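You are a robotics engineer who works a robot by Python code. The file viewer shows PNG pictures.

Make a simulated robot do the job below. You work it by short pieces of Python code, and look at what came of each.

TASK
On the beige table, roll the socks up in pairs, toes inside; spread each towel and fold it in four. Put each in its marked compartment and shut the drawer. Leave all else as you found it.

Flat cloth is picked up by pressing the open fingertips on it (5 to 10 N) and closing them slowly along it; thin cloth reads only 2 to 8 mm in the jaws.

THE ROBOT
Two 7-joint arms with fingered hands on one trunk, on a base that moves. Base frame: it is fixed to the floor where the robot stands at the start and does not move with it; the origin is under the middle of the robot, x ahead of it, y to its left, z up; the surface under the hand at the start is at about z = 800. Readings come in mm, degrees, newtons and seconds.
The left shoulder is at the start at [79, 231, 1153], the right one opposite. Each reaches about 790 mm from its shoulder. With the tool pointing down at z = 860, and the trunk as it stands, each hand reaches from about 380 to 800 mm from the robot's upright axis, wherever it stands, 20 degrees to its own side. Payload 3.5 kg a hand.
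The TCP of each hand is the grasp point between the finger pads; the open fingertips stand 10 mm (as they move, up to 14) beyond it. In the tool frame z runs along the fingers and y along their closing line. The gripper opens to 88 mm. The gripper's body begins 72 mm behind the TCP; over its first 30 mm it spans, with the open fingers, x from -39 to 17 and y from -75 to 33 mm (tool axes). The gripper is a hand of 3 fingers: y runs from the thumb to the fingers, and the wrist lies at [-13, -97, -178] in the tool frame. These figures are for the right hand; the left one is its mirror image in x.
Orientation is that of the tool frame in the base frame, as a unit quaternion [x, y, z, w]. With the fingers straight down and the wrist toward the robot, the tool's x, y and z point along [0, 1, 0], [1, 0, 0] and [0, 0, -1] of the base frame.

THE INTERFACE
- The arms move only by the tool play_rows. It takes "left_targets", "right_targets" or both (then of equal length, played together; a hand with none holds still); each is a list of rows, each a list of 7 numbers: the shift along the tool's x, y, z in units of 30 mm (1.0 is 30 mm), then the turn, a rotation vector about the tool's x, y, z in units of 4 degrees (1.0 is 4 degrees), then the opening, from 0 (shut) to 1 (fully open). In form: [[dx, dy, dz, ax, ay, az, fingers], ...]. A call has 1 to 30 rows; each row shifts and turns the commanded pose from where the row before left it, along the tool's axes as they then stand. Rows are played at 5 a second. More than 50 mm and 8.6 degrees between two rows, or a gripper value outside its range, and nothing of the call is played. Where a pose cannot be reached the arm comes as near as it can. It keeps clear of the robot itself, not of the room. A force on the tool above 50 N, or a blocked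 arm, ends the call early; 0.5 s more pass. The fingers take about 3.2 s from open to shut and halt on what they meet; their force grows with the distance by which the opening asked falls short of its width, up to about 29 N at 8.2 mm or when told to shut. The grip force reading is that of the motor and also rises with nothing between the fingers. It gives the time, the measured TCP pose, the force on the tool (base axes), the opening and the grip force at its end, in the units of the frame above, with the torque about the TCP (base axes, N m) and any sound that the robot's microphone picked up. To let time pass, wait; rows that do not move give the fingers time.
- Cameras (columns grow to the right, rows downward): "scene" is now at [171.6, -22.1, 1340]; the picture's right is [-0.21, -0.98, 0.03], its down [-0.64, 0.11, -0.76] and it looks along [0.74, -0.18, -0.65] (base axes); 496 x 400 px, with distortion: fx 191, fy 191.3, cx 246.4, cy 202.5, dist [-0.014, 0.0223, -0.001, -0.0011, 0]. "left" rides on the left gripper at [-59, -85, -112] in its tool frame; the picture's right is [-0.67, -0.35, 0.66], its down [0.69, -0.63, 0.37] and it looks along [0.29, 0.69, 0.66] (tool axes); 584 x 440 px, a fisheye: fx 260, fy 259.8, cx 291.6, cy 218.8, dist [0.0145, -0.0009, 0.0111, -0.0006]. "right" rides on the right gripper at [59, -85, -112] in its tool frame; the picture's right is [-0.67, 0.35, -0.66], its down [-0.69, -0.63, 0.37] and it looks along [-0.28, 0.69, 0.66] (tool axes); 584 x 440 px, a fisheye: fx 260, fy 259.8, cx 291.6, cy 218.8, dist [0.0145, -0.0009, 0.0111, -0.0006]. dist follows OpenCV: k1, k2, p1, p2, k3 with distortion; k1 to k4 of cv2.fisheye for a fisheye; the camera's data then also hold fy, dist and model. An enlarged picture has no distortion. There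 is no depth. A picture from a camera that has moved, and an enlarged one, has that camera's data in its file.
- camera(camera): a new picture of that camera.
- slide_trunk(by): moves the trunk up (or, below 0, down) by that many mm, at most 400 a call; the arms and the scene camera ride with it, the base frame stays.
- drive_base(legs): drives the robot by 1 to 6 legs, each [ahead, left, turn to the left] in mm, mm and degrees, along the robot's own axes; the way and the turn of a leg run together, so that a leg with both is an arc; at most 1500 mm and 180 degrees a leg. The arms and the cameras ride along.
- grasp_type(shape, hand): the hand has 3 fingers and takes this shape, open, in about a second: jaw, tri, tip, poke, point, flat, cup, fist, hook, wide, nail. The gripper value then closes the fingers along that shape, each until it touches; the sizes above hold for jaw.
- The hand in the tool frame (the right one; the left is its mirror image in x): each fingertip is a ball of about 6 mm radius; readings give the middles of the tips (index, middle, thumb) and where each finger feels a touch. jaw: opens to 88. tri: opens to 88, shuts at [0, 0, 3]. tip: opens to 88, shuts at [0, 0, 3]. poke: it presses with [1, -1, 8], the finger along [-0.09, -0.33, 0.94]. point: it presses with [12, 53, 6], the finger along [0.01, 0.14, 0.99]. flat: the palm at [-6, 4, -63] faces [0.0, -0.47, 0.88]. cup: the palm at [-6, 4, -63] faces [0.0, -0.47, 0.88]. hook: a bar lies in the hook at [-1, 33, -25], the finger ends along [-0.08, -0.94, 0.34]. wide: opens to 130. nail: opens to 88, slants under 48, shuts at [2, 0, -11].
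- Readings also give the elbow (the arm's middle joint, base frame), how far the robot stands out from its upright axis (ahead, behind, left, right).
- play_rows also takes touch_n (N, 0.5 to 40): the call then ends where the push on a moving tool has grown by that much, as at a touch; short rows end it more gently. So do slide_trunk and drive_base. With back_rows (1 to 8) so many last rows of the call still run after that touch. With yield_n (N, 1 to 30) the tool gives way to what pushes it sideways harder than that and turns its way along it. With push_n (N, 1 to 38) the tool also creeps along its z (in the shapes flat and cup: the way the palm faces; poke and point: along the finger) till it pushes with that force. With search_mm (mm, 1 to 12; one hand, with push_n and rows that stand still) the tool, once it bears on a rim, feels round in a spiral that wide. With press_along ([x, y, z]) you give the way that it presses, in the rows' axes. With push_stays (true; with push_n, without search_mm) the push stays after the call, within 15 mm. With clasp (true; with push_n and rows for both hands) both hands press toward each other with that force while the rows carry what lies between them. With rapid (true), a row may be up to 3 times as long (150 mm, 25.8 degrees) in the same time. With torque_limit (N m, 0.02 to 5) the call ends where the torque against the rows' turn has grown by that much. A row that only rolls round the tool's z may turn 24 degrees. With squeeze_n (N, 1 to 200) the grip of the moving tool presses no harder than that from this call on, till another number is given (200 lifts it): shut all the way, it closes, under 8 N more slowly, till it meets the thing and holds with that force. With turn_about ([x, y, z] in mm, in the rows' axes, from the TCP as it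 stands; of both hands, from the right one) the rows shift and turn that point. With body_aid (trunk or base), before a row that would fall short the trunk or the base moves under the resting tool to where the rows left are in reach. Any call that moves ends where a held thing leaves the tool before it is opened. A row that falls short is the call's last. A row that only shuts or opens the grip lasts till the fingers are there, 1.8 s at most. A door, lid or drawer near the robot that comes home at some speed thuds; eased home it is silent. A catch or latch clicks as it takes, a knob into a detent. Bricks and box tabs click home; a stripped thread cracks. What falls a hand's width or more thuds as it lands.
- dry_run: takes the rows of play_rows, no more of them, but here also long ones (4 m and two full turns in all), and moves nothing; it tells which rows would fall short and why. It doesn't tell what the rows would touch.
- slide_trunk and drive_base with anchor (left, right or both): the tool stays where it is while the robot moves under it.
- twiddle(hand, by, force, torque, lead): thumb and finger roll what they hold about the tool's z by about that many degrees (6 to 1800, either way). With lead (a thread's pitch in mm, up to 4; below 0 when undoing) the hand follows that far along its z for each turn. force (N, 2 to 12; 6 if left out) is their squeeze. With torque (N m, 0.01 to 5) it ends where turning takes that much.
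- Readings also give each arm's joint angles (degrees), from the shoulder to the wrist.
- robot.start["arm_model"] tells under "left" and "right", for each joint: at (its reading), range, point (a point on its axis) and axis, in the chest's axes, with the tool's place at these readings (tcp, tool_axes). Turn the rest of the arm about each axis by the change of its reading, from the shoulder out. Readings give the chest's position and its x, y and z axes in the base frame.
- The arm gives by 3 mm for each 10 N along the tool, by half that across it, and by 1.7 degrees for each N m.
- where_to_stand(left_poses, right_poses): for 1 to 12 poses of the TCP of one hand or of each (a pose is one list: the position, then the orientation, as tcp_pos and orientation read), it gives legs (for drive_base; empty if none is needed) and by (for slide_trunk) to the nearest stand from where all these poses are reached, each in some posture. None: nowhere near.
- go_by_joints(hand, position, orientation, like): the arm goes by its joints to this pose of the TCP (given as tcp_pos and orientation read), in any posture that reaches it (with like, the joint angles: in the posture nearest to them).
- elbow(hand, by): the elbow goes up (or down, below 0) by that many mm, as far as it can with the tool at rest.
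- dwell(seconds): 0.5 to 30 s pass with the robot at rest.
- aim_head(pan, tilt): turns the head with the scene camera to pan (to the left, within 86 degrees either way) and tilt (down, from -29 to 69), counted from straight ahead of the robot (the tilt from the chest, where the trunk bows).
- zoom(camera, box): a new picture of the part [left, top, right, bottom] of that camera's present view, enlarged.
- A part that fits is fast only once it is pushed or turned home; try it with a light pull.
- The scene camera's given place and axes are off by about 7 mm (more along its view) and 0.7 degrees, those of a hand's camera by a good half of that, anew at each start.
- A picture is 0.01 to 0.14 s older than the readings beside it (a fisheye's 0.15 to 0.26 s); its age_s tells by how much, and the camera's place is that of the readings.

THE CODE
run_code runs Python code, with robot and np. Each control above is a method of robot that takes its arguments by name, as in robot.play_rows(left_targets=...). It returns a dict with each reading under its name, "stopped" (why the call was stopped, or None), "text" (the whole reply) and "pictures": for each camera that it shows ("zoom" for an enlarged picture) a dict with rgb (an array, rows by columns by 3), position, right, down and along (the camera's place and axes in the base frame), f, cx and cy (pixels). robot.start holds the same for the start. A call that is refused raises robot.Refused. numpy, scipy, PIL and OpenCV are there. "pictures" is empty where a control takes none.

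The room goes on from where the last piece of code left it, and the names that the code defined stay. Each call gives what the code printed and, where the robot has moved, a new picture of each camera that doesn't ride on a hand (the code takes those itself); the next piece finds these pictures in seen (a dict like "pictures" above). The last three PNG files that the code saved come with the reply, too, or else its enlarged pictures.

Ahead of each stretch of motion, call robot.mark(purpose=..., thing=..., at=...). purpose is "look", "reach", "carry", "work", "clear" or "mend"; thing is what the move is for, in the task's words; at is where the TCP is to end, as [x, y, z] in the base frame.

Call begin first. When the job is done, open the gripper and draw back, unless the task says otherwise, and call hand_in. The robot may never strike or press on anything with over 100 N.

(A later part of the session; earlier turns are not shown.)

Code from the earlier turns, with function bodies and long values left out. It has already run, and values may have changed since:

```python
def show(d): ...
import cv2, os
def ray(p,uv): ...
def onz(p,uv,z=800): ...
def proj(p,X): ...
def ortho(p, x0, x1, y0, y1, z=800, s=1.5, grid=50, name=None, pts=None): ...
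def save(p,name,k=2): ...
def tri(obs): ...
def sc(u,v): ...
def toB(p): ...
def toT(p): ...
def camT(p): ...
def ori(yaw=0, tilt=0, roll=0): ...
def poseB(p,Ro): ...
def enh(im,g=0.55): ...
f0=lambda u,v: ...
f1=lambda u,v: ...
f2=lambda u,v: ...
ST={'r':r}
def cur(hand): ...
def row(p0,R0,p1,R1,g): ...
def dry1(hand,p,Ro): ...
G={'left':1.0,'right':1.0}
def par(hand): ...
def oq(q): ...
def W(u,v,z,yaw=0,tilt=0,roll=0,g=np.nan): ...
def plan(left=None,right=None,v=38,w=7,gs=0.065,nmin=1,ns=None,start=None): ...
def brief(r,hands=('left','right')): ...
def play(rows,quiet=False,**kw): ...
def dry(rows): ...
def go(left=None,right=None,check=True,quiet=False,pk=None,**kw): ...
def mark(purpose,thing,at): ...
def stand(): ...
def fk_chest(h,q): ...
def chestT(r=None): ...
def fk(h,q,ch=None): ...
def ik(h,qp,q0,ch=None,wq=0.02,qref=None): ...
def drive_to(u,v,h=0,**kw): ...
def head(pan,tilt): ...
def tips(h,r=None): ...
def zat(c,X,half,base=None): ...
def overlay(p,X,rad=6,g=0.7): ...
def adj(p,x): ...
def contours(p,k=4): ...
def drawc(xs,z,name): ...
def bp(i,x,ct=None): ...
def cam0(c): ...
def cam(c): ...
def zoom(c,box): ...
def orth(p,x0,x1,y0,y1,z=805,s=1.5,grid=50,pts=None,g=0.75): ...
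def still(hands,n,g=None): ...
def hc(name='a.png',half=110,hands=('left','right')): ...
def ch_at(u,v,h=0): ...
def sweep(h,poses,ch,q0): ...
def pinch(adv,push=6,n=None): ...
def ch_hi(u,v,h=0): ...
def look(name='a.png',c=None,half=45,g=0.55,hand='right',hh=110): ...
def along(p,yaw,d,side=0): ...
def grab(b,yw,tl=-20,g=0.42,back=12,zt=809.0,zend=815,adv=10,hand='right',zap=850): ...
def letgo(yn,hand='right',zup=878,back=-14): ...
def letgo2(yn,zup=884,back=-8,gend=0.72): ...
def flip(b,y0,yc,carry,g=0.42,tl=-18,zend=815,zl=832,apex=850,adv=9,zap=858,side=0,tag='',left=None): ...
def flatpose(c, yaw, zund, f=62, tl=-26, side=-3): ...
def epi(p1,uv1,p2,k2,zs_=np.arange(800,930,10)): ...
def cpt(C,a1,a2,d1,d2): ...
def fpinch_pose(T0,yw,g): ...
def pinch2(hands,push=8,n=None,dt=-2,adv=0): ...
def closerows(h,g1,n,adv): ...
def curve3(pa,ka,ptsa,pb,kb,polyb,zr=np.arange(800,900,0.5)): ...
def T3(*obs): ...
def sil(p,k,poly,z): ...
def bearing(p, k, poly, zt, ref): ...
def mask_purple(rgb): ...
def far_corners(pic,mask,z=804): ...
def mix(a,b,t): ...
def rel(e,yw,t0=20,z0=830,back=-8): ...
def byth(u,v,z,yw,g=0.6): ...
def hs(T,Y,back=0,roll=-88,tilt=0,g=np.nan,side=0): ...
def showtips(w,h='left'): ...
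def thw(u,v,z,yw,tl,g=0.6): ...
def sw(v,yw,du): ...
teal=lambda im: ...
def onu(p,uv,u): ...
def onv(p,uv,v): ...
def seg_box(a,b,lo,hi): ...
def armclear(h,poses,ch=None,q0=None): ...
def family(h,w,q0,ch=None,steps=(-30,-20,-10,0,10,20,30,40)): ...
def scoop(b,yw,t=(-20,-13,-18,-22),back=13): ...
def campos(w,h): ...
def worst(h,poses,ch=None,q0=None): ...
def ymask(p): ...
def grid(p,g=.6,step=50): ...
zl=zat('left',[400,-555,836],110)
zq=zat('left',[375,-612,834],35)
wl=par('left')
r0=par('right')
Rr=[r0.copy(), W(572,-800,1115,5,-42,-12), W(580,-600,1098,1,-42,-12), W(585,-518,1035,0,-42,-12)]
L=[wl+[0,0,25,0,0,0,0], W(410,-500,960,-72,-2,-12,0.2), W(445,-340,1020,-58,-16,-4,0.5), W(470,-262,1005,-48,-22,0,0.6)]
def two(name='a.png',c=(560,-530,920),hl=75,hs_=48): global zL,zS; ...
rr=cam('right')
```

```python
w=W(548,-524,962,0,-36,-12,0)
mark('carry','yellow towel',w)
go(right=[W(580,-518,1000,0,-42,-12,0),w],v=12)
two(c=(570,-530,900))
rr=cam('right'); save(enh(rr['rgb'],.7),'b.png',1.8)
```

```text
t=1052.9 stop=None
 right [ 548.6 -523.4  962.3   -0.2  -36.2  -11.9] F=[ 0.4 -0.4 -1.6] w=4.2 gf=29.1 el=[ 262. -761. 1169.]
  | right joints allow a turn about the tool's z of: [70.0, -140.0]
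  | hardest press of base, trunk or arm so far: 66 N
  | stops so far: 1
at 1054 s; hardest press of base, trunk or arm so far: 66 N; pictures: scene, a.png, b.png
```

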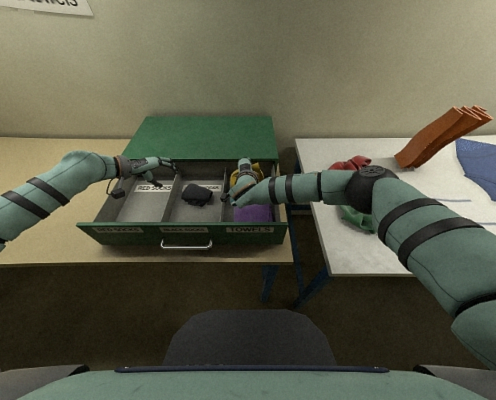

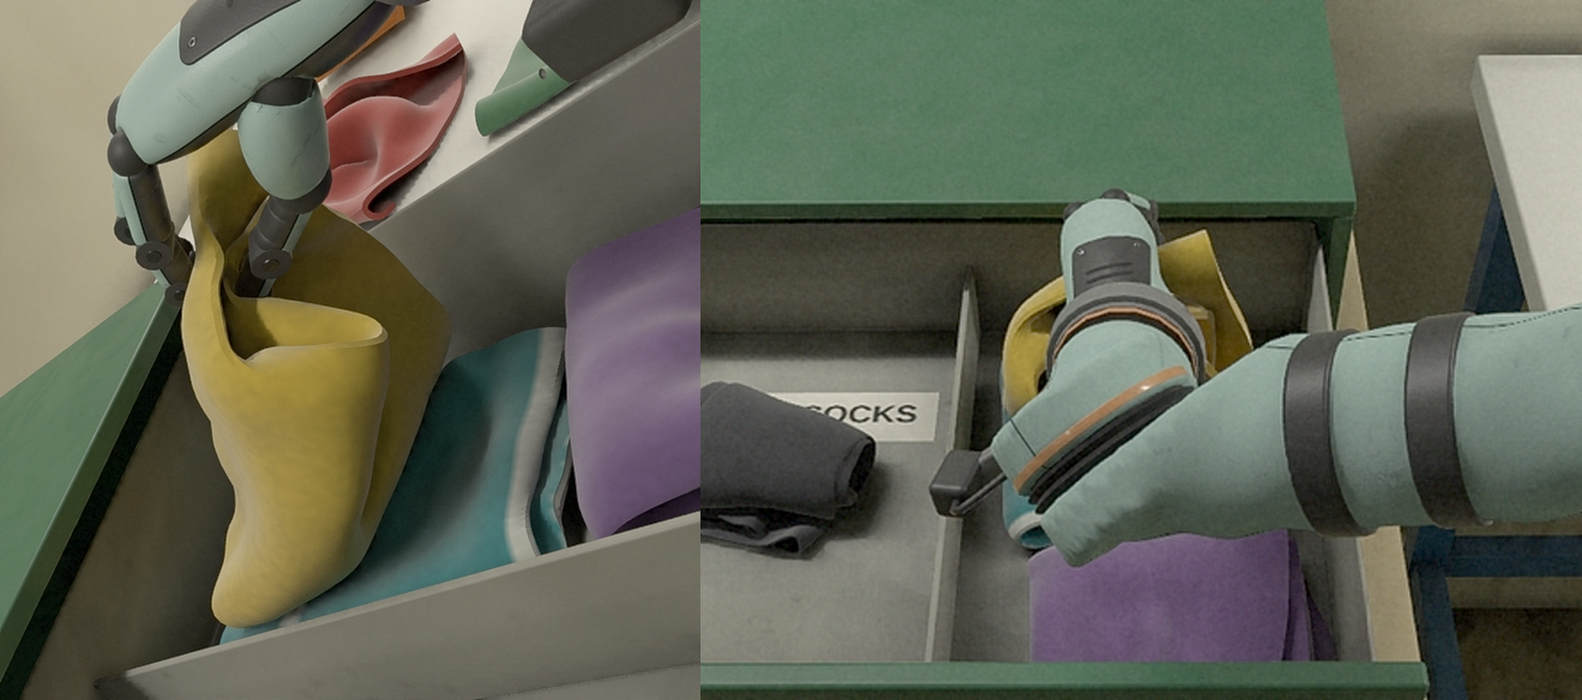

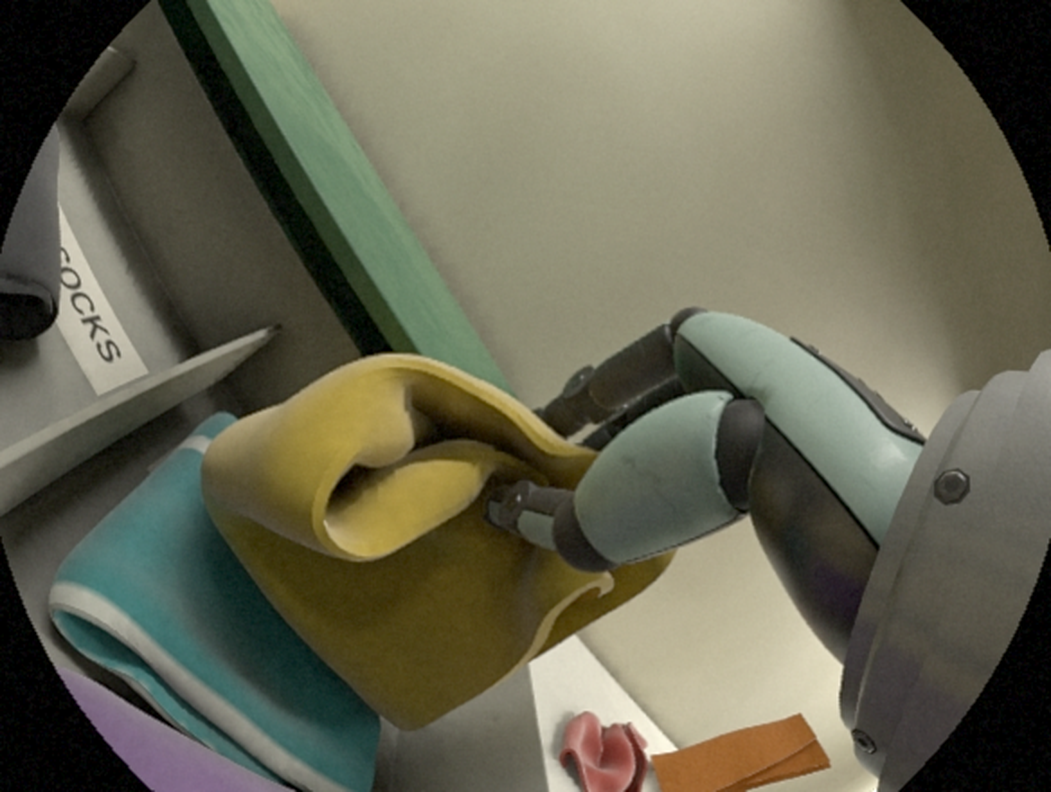

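```python
w=W(498,-541,915,0,-24,-11,0)
mark('carry','yellow towel',w)
go(right=[w],v=12)
two(c=(540,-530,880))
rr=cam('right'); save(enh(rr['rgb'],.7),'b.png',1.8)
```

```text
t=1055.2 stop=None
 right [ 497.4 -541.8  914.6    0.1  -23.9  -10.9] F=[ 1.4  0.2 -1.2] w=2.4 gf=29.3 el=[ 255. -785. 1153.]
  | right joints allow a turn about the tool's z of: [70.0, -90.0]
  | hardest press of base, trunk or arm so far: 66 N
  | stops so far: 1
at 1055 s; hardest press of base, trunk or arm so far: 66 N; pictures: scene, a.png, b.png
```

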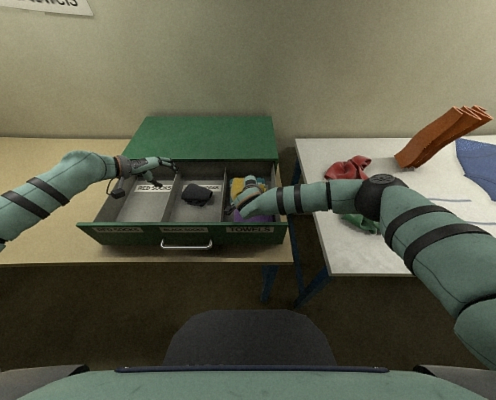

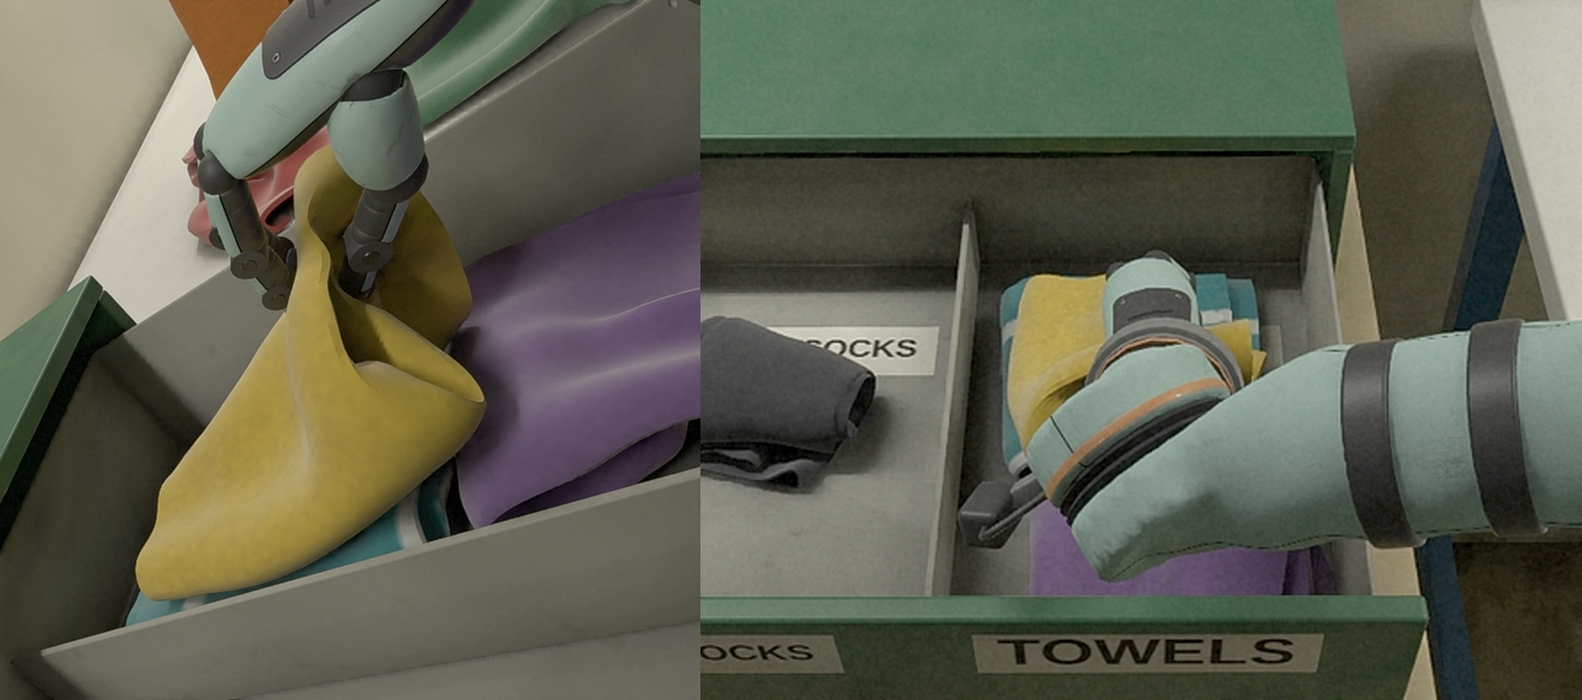

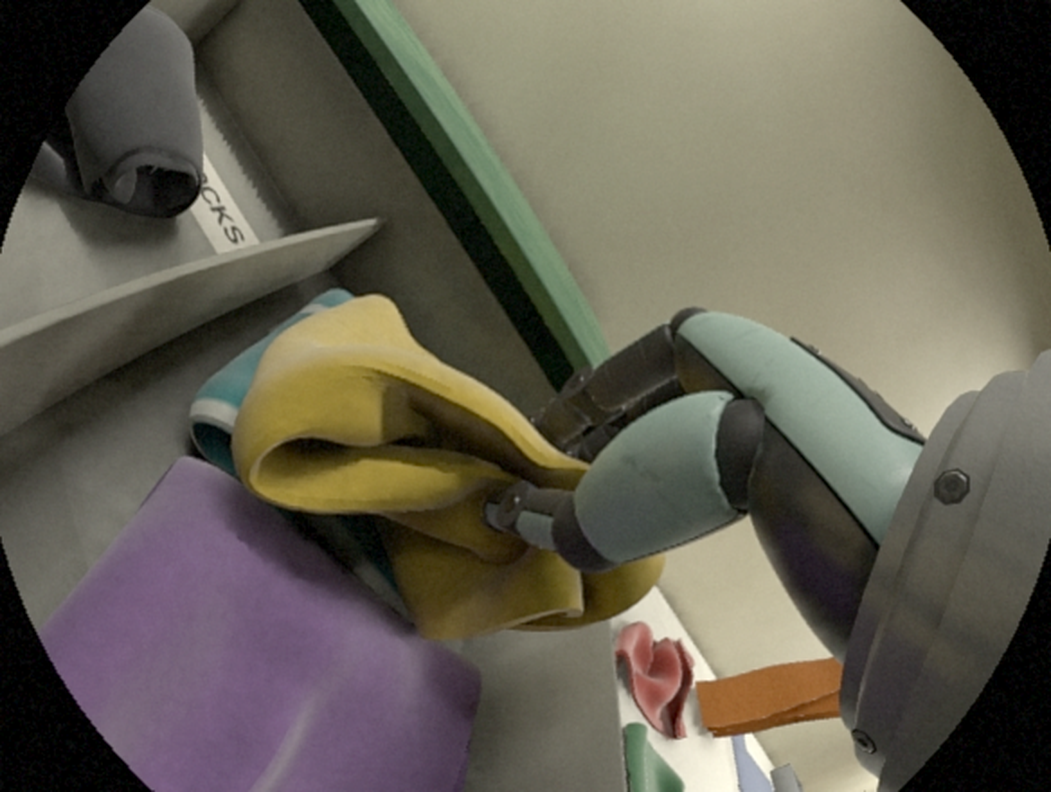

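```python
w=W(452,-553,892,0,-12,-8,0)
worst('right',[w,W(440,-553,878,0,-4,-6,0)]); print(campos(w,'right'))
mark('carry','yellow towel',w)
go(right=[w],v=12)
two(c=(510,-540,880))
rr=cam('right'); save(enh(rr['rgb'],.7),'b.png',1.8)
```

```text
[ 452. -553.  892.    0.  -12.   -8.] err 0.0 d 459 el [ 251. -803. 1149.] wr [ 320. -544. 1046.] clear 107 worst 105 hand 55
[ 440. -553.  878.    0.   -4.   -6.] err 0.0 d 465 el [ 251. -805. 1149.] wr [ 331. -548. 1049.] clear 109 worst 106 hand 51
[ 345.6 -481.8  974.8]
t=1056.7 stop=None
 right [ 452.2 -552.8  892.3    0.2  -12.    -7.8] F=[1.  0.  0.2] w=1.5 gf=29.4 el=[ 251. -807. 1149.]
  | right joints allow a turn about the tool's z of: [70.0, -80.0]
  | hardest press of base, trunk or arm so far: 66 N
  | stops so far: 1
at 1057 s; hardest press of base, trunk or arm so far: 66 N; pictures: scene, a.png, b.png
```

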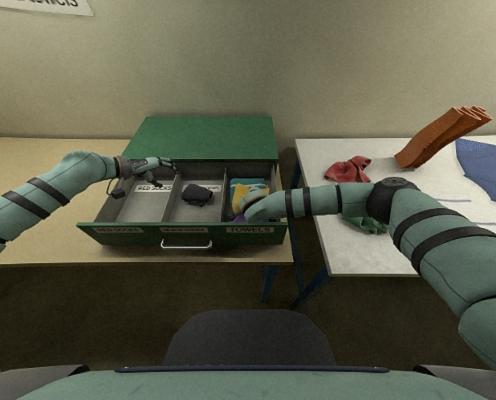

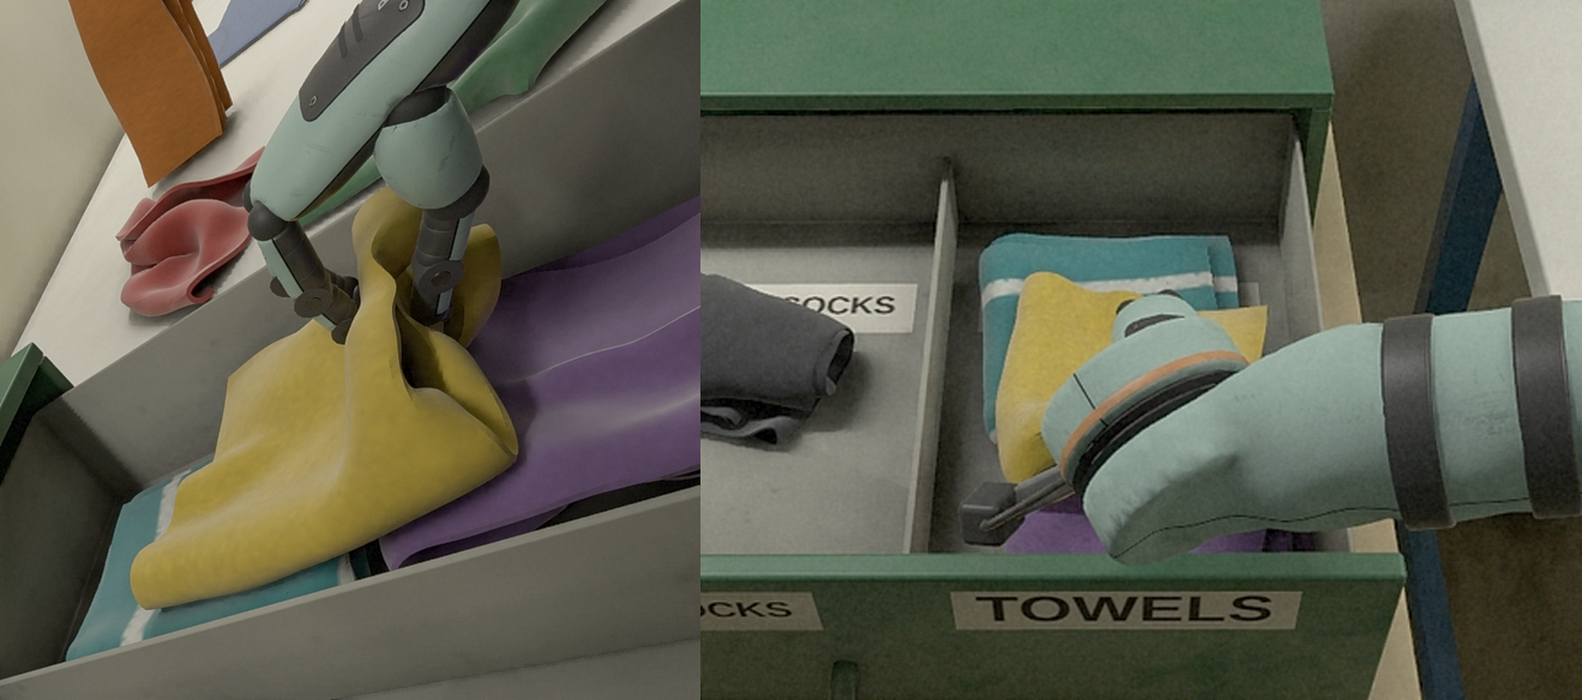

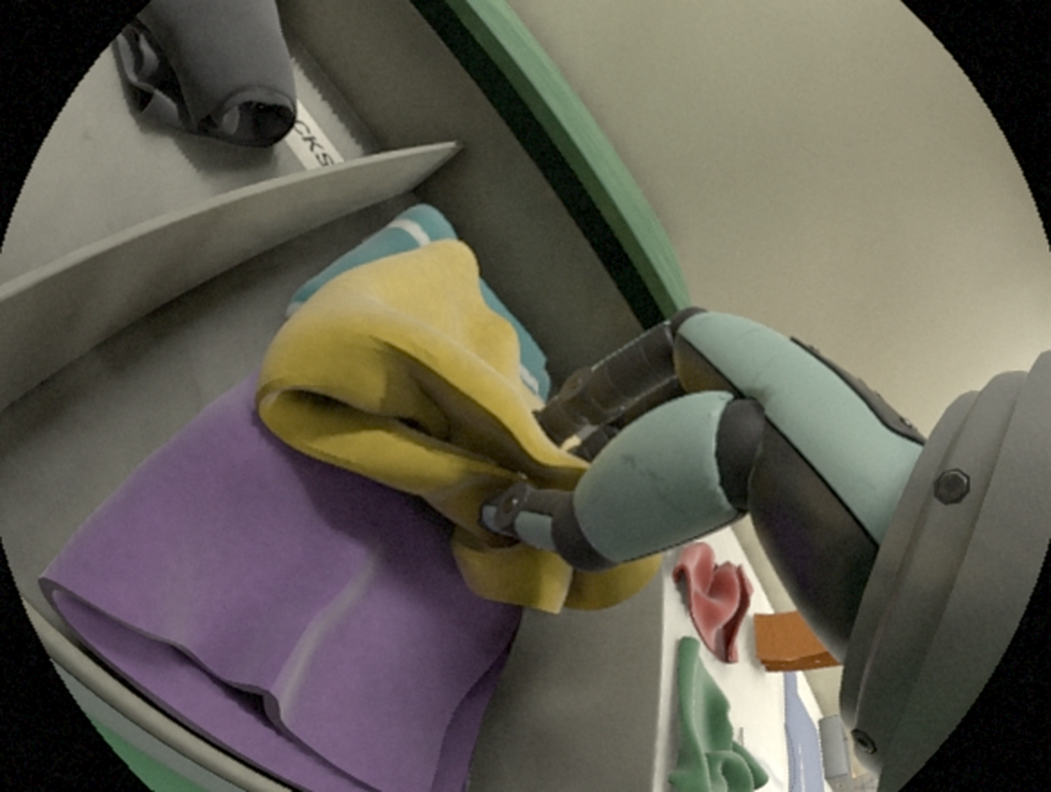

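```python
wa=W(443,-553,880,0,-2,-5,0); wb=W(428,-553,888,0,9,-2,0.52)
worst('right',[wa,wb]); print(campos(wb,'right'),showtips(wb,'right'))
mark('clear','yellow towel',wb)
go(right=[wa,wb],v=10,gs=0.06)
two(c=(490,-540,875))
rr=cam('right'); save(enh(rr['rgb'],.7),'b.png',1.8)
```

```text
[ 443. -553.  880.    0.   -2.   -5.] err 0.0 d 468 el [ 251. -806. 1151.] wr [ 340. -550. 1055.] clear 115 worst 109 hand 58
[ 428. -553.  888.    0.    9.   -2.] err 0.0 d 471 el [ 253. -813. 1160.] wr [ 360. -559. 1079.] clear 139 worst 123 hand 68
[ 361.6 -489.7 1009.8] [[ 456.1 -548.2  880.8]
 [ 456.1 -562.3  880.8]
 [ 399.2 -552.9  890.5]]
t=1059.5 stop=None
 right [ 428.3 -553.1  887.9   -0.2    8.9   -2.2] F=[ 0.4 -0.4  0.1] w=43.6 gf=0.1 el=[ 255. -815. 1163.]
  | right joints allow a turn about the tool's z of: [80.0, -110.0]
  | hardest press of base, trunk or arm so far: 66 N
  | stops so far: 1
at 1059 s; hardest press of base, trunk or arm so far: 66 N; pictures: scene, a.png, b.png
```

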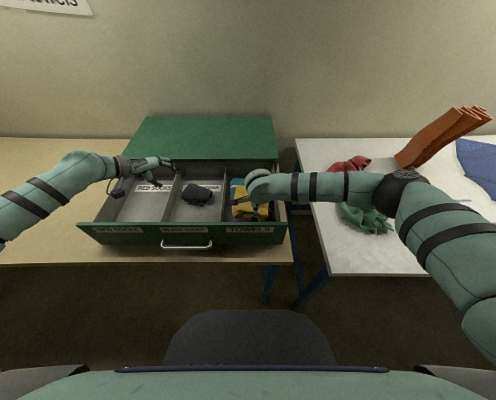

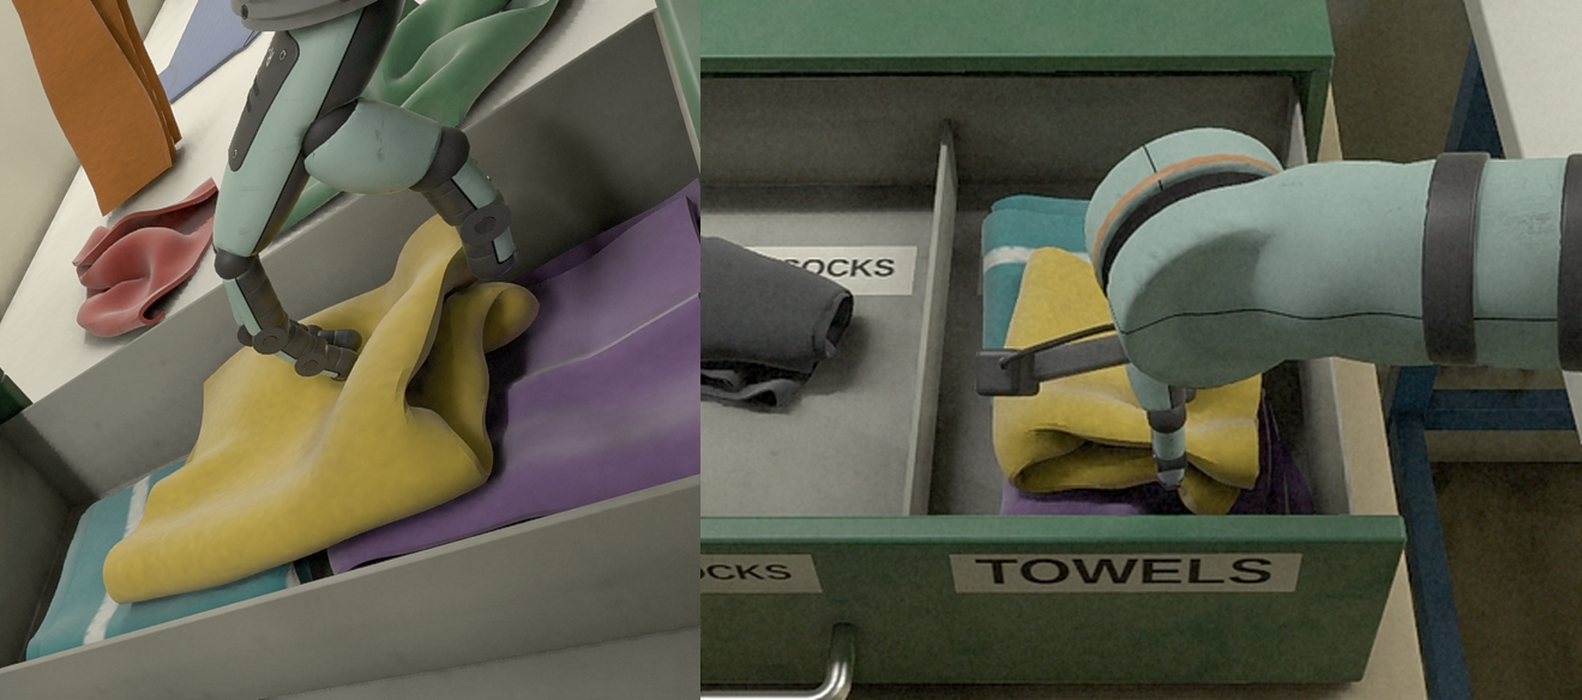

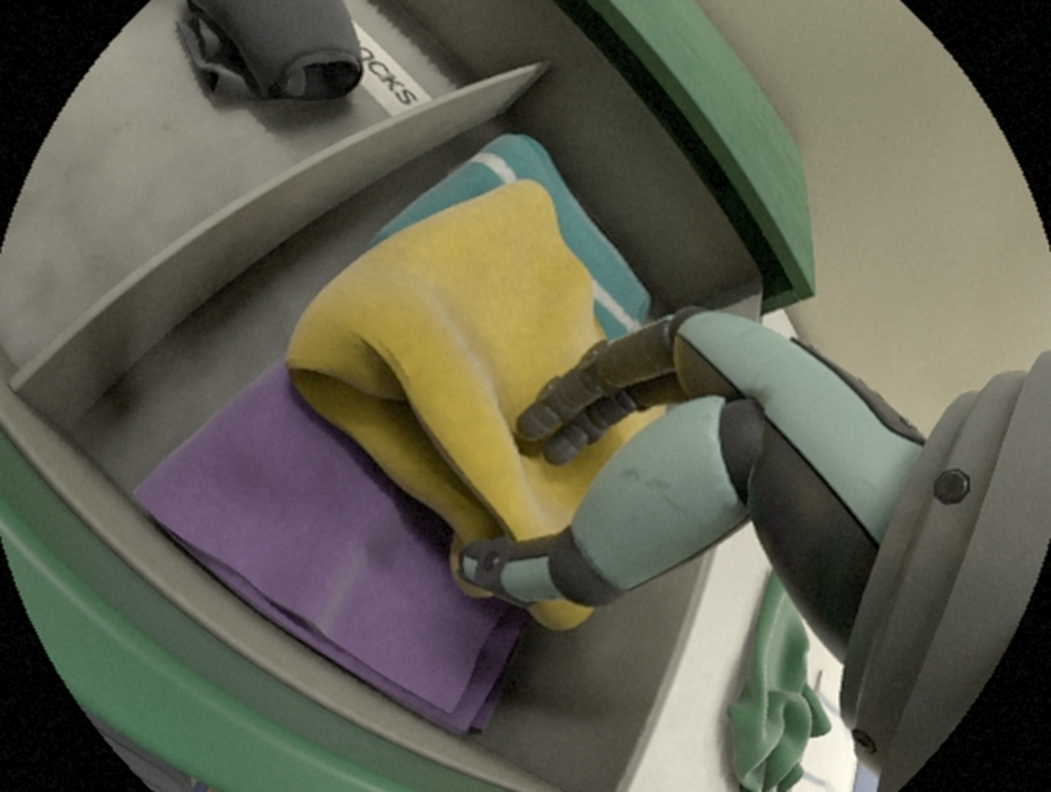

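```python
wa=W(424,-553,912,0,9,-2,0.55); wb=W(440,-600,1000,4,-8,-4,0.6)
mark('clear','yellow towel',wb)
go(right=[wa,wb],v=[12,24])
two(c=(500,-535,870))
zr=zat('right',[490,-535,870],125); save(enh(zr['rgb'],.7),'b.png',1.7)
```

```text
t=1061.4 stop=None
 right [ 439.9 -599.7  999.5    4.3   -8.1   -3.8] F=[ 0.4  1.  -0.1] w=53.5 gf=0.0 el=[ 245. -884. 1222.]
  | right joints allow a turn about the tool's z of: [40.0, -300.0]
  | hardest press of base, trunk or arm so far: 66 N
  | stops so far: 1
at 1061 s; hardest press of base, trunk or arm so far: 66 N; pictures: scene, a.png, b.png
```

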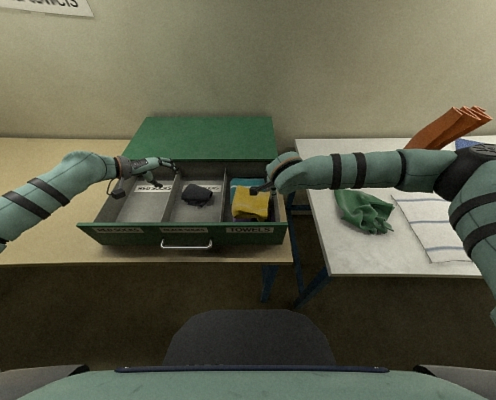

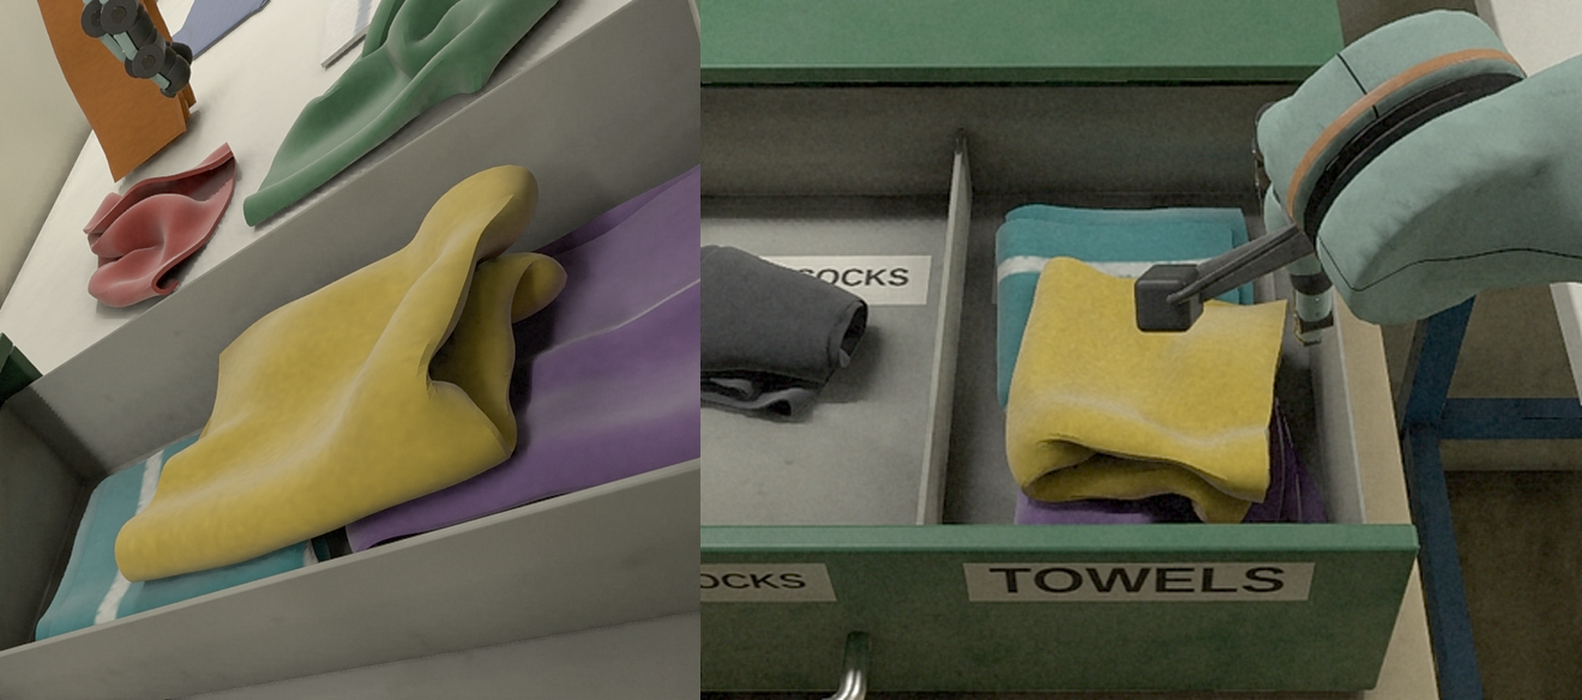

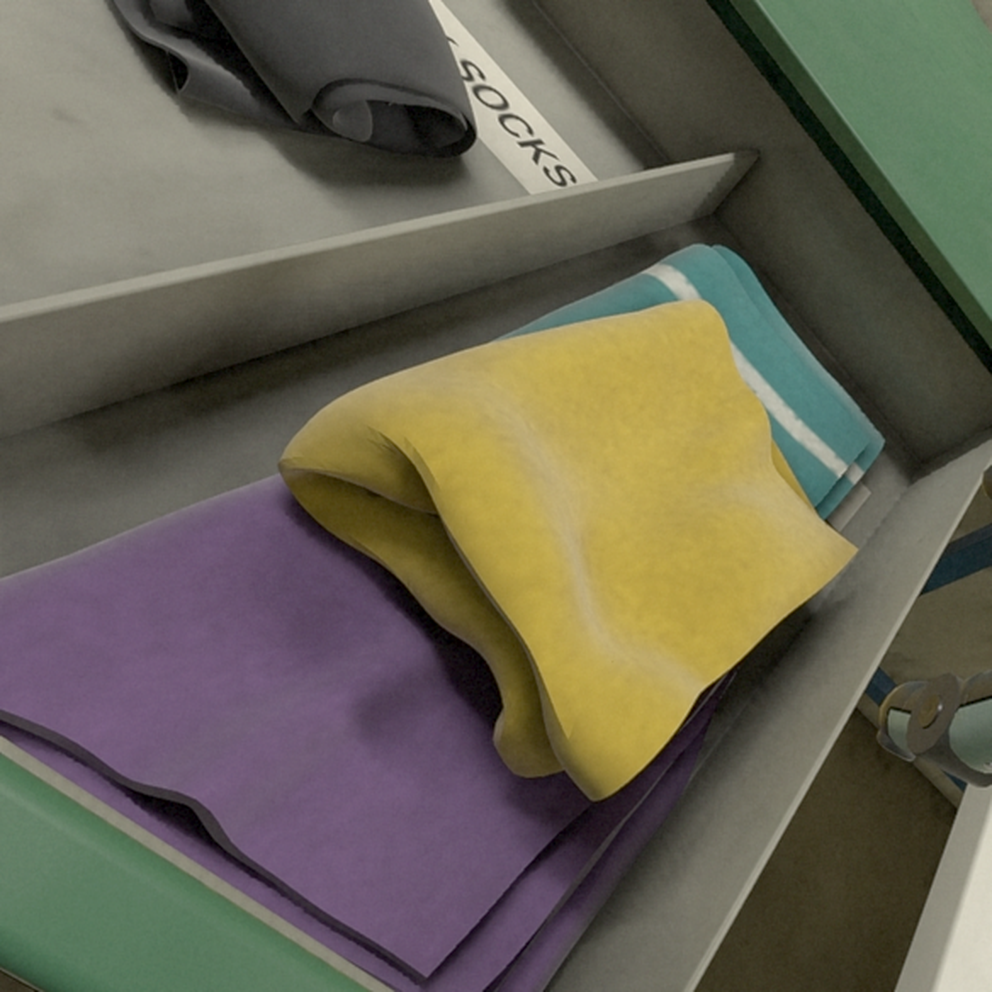

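```python
def Lp(x,y): return (zL,np.array([[x,y]])/1.2)
def Sp(x,y): return (zS,np.array([[x/1.2-584,y/1.2]])*zS['rgb'].shape[0]/584)
def Rp(x,y): return (zr,np.array([[x,y]])/1.7)
for nm,o in [('free',[Lp(220,355),Sp(1287,300),Rp(857,547)]),('tubeR',[Lp(535,185),Sp(1262,502),Rp(597,798)]),('spine near',[Lp(513,458),Sp(1028,490),Rp(280,465)]),('spine far',[Lp(122,540),Sp(1055,260),Rp(700,302)]),('mid edge',[Lp(432,372),Sp(1095,452),Rp(420,470)]),('low tubeR',[Lp(565,275),Sp(1225,522),Rp(520,770)])]:
    X,e=tri(o); print(nm,X.round(0),np.round(e,1))
za=zat('right',[520,-595,865],50); zb=zat('scene',[510,-590,865],20)
save(np.hstack([enh(za['rgb'],.6),cv2.resize(enh(zb['rgb'],.6),(735,584))]),'a.png',1.3)
print(za['position'])
```

```text
free [ 537. -614.  868.] [0.8 0.4 0.5]
tubeR [ 397. -591.  880.] [0.2 1.9 1.8]
spine near [ 417. -472.  857.] [3.1 2.9 1.4]
spine far [ 565. -484.  871.] [1.1 1.1 0.2]
mid edge [ 428. -501.  881.] [1.  7.3 6.8]
low tubeR [ 401. -575.  850.] [2.3 3.1 2.1]
[ 337.7 -541.  1094.8]
at 1061 s; hardest press of base, trunk or arm so far: 66 N; pictures: a.png
```

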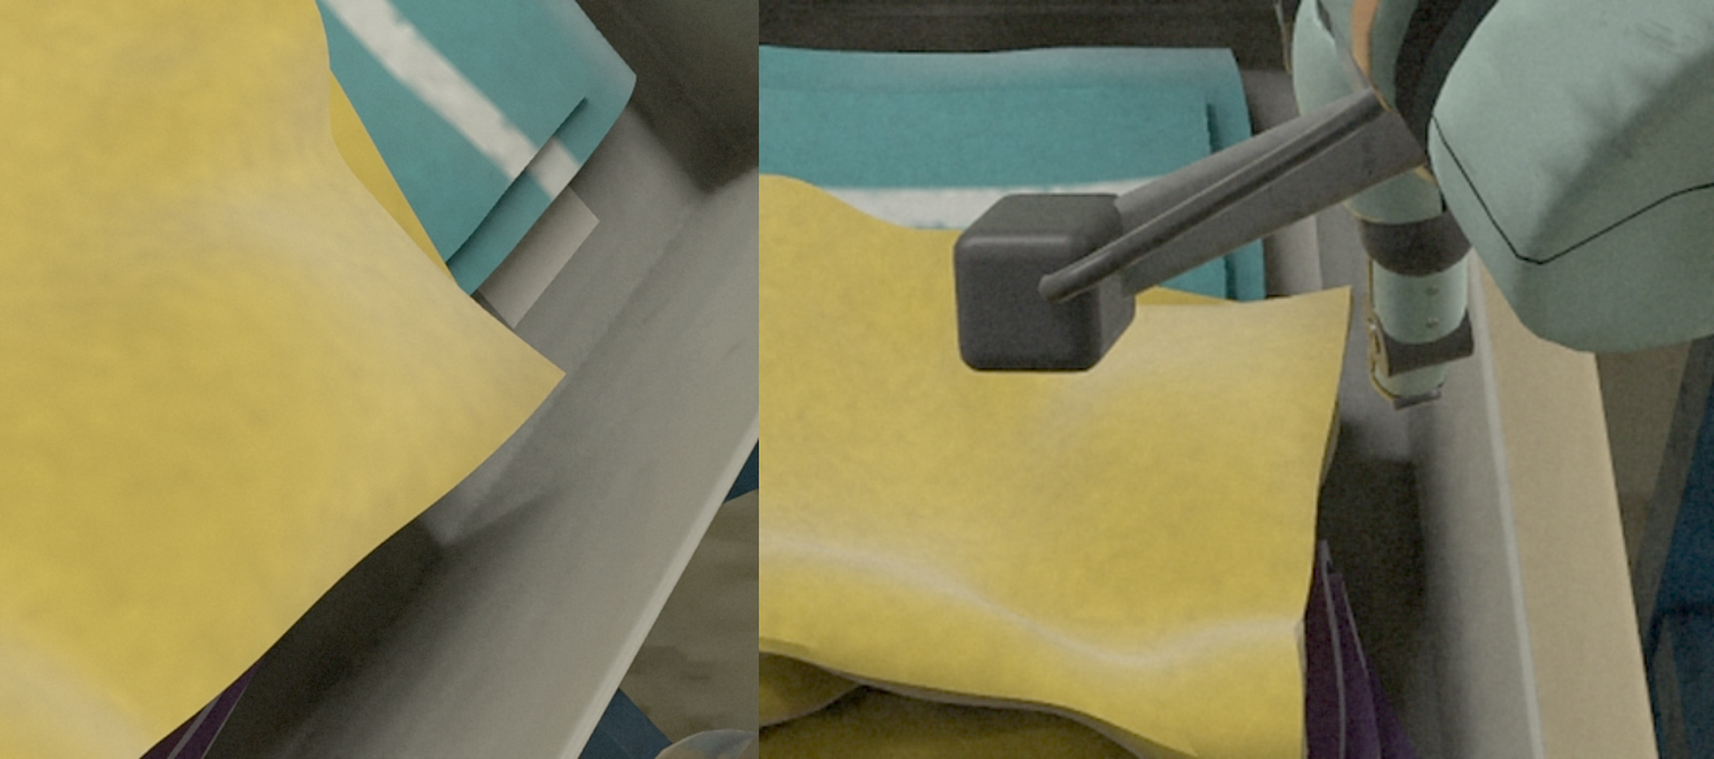

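```python
za=zat('right',[535,-330,845],60); zb=zat('left',[535,-330,845],75); zc=zat('scene',[535,-330,845],24)
save(np.hstack([enh(za['rgb'],.5),enh(zb['rgb'],.5)]),'a.png',1.3); save(enh(zc['rgb'],.5),'b.png',2)
print(za['position'],zb['position'])
```

```text
[ 337.7 -541.  1094.8] [ 338.9 -208.6 1079.9]
at 1061 s; hardest press of base, trunk or arm so far: 66 N; pictures: a.png, b.png
```

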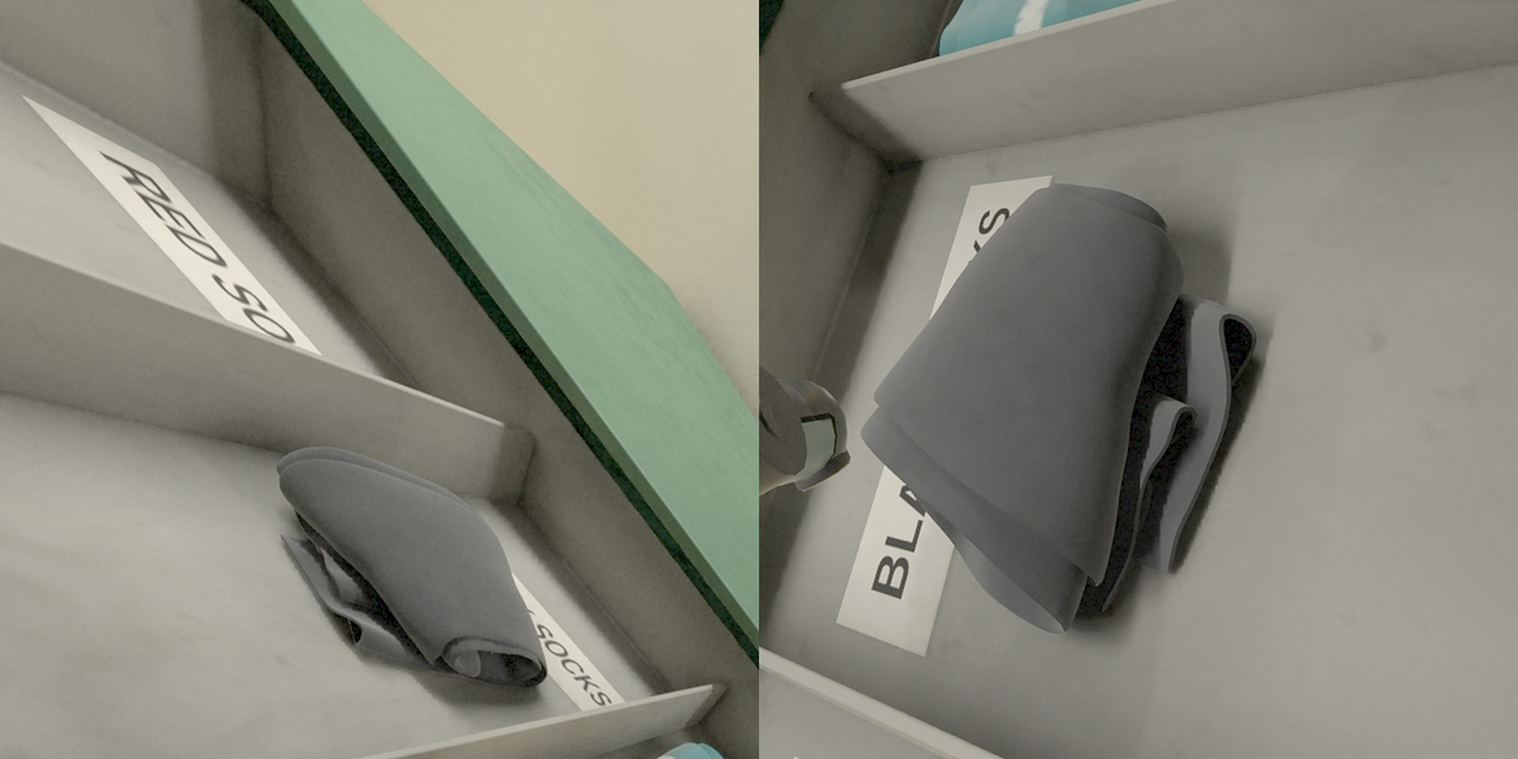

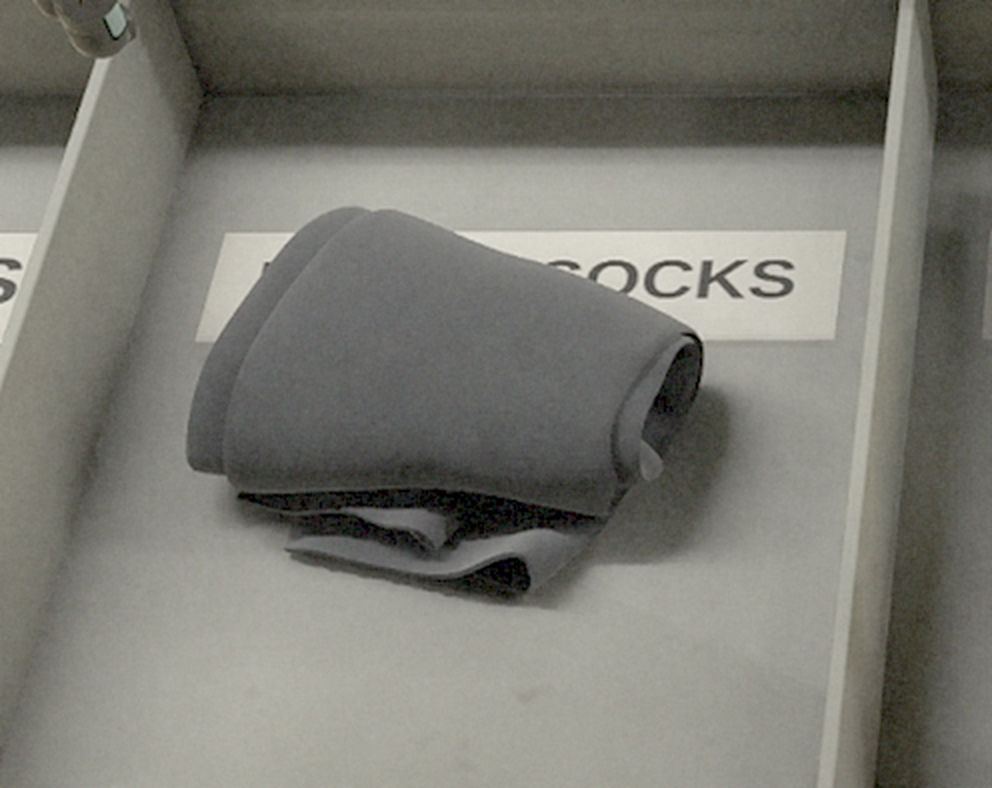

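```python
mark('reach','red sock roll',[440,400,1000])
r=robot.aim_head(pan=28,tilt=45); ST['r']=r
p=cam('scene'); save(enh(p['rgb'],0.7),'a.png',2.2)
print([l for l in r['text'].split('\n') if 'stands out' in l or 'trunk' in l])
```

```text
['trunk travel left (down, up): [-318.0, 137.0]', 'stands out: [590.0, 260.0, 560.0, 420.0]', 'hardest press of base, trunk or arm so far: 66 N']
at 1063 s; hardest press of base, trunk or arm so far: 66 N; pictures: scene, a.png
```

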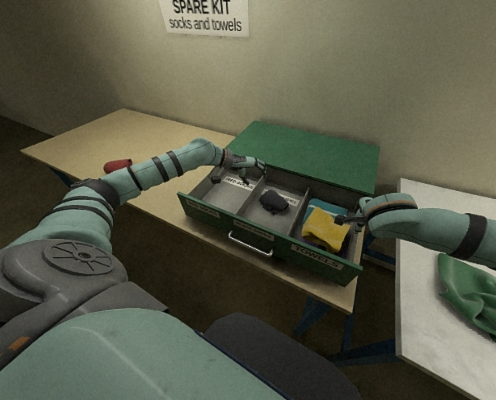

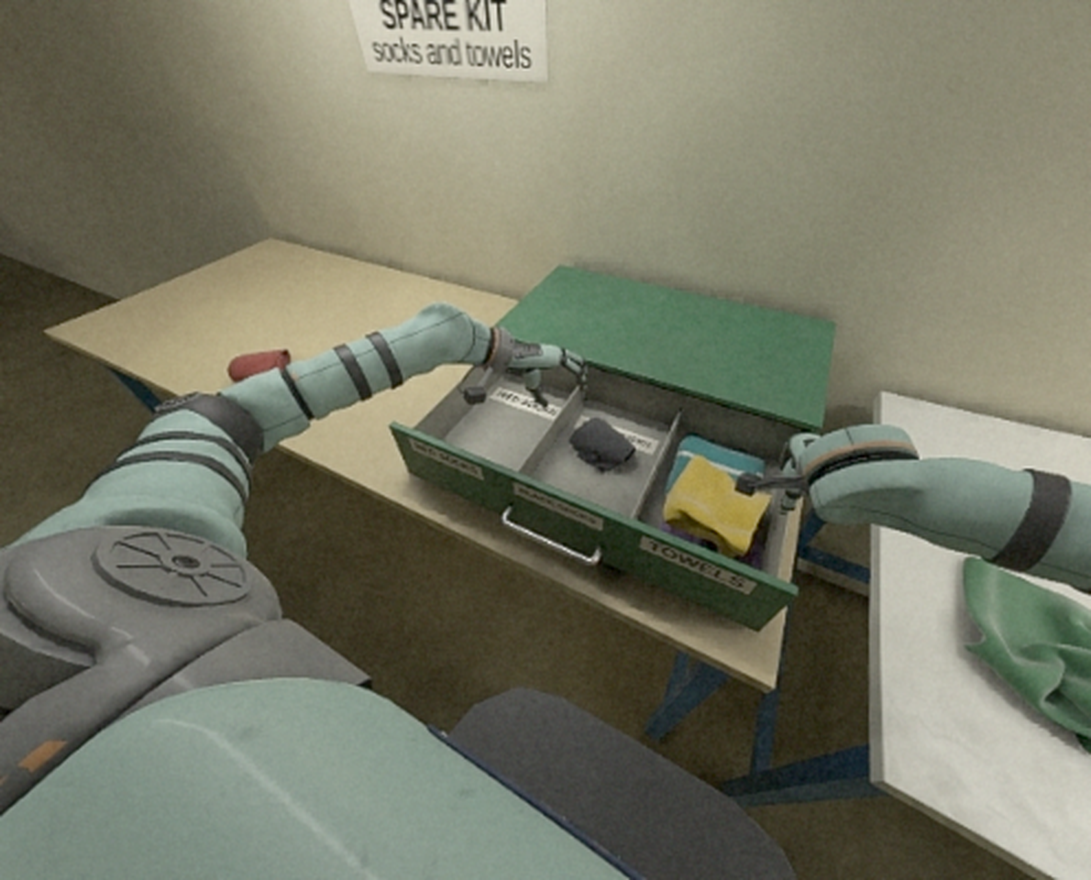

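```python
mark('reach','red sock roll',[480,520,1005])
r=drive_to(-70,250,0)
c=[440,548,825]
za=zat('scene',c,26); zb=zat('left',c,80)
save(enh(za['rgb'],.7),'a.png',2); save(enh(zb['rgb'],.7),'b.png',1.7)
print(za['position'],zb['position'])
```

```text
stand [-65.4 257.9  -0.2]
t=1067.4 stop=None
 left [ 477.5  521.9 1004.1  -48.4  -22.3    0. ] F=[0.1 2.1 2.1] w=53.7 gf=0.0 el=[ 110.  746. 1143.]
 right [445.3 183.7 999.9   4.2  -7.9  -3.8] F=[ 0.1 -0.6  0.3] w=53.5 gf=0.1 el=[ 251. -101. 1222.]
  | hardest press of base, trunk or arm so far: 66 N
  | stops so far: 1
[  18.3  301.1 1447.6] [ 345.5  575.4 1079.8]
at 1067 s; hardest press of base, trunk or arm so far: 66 N; pictures: scene, a.png, b.png
```

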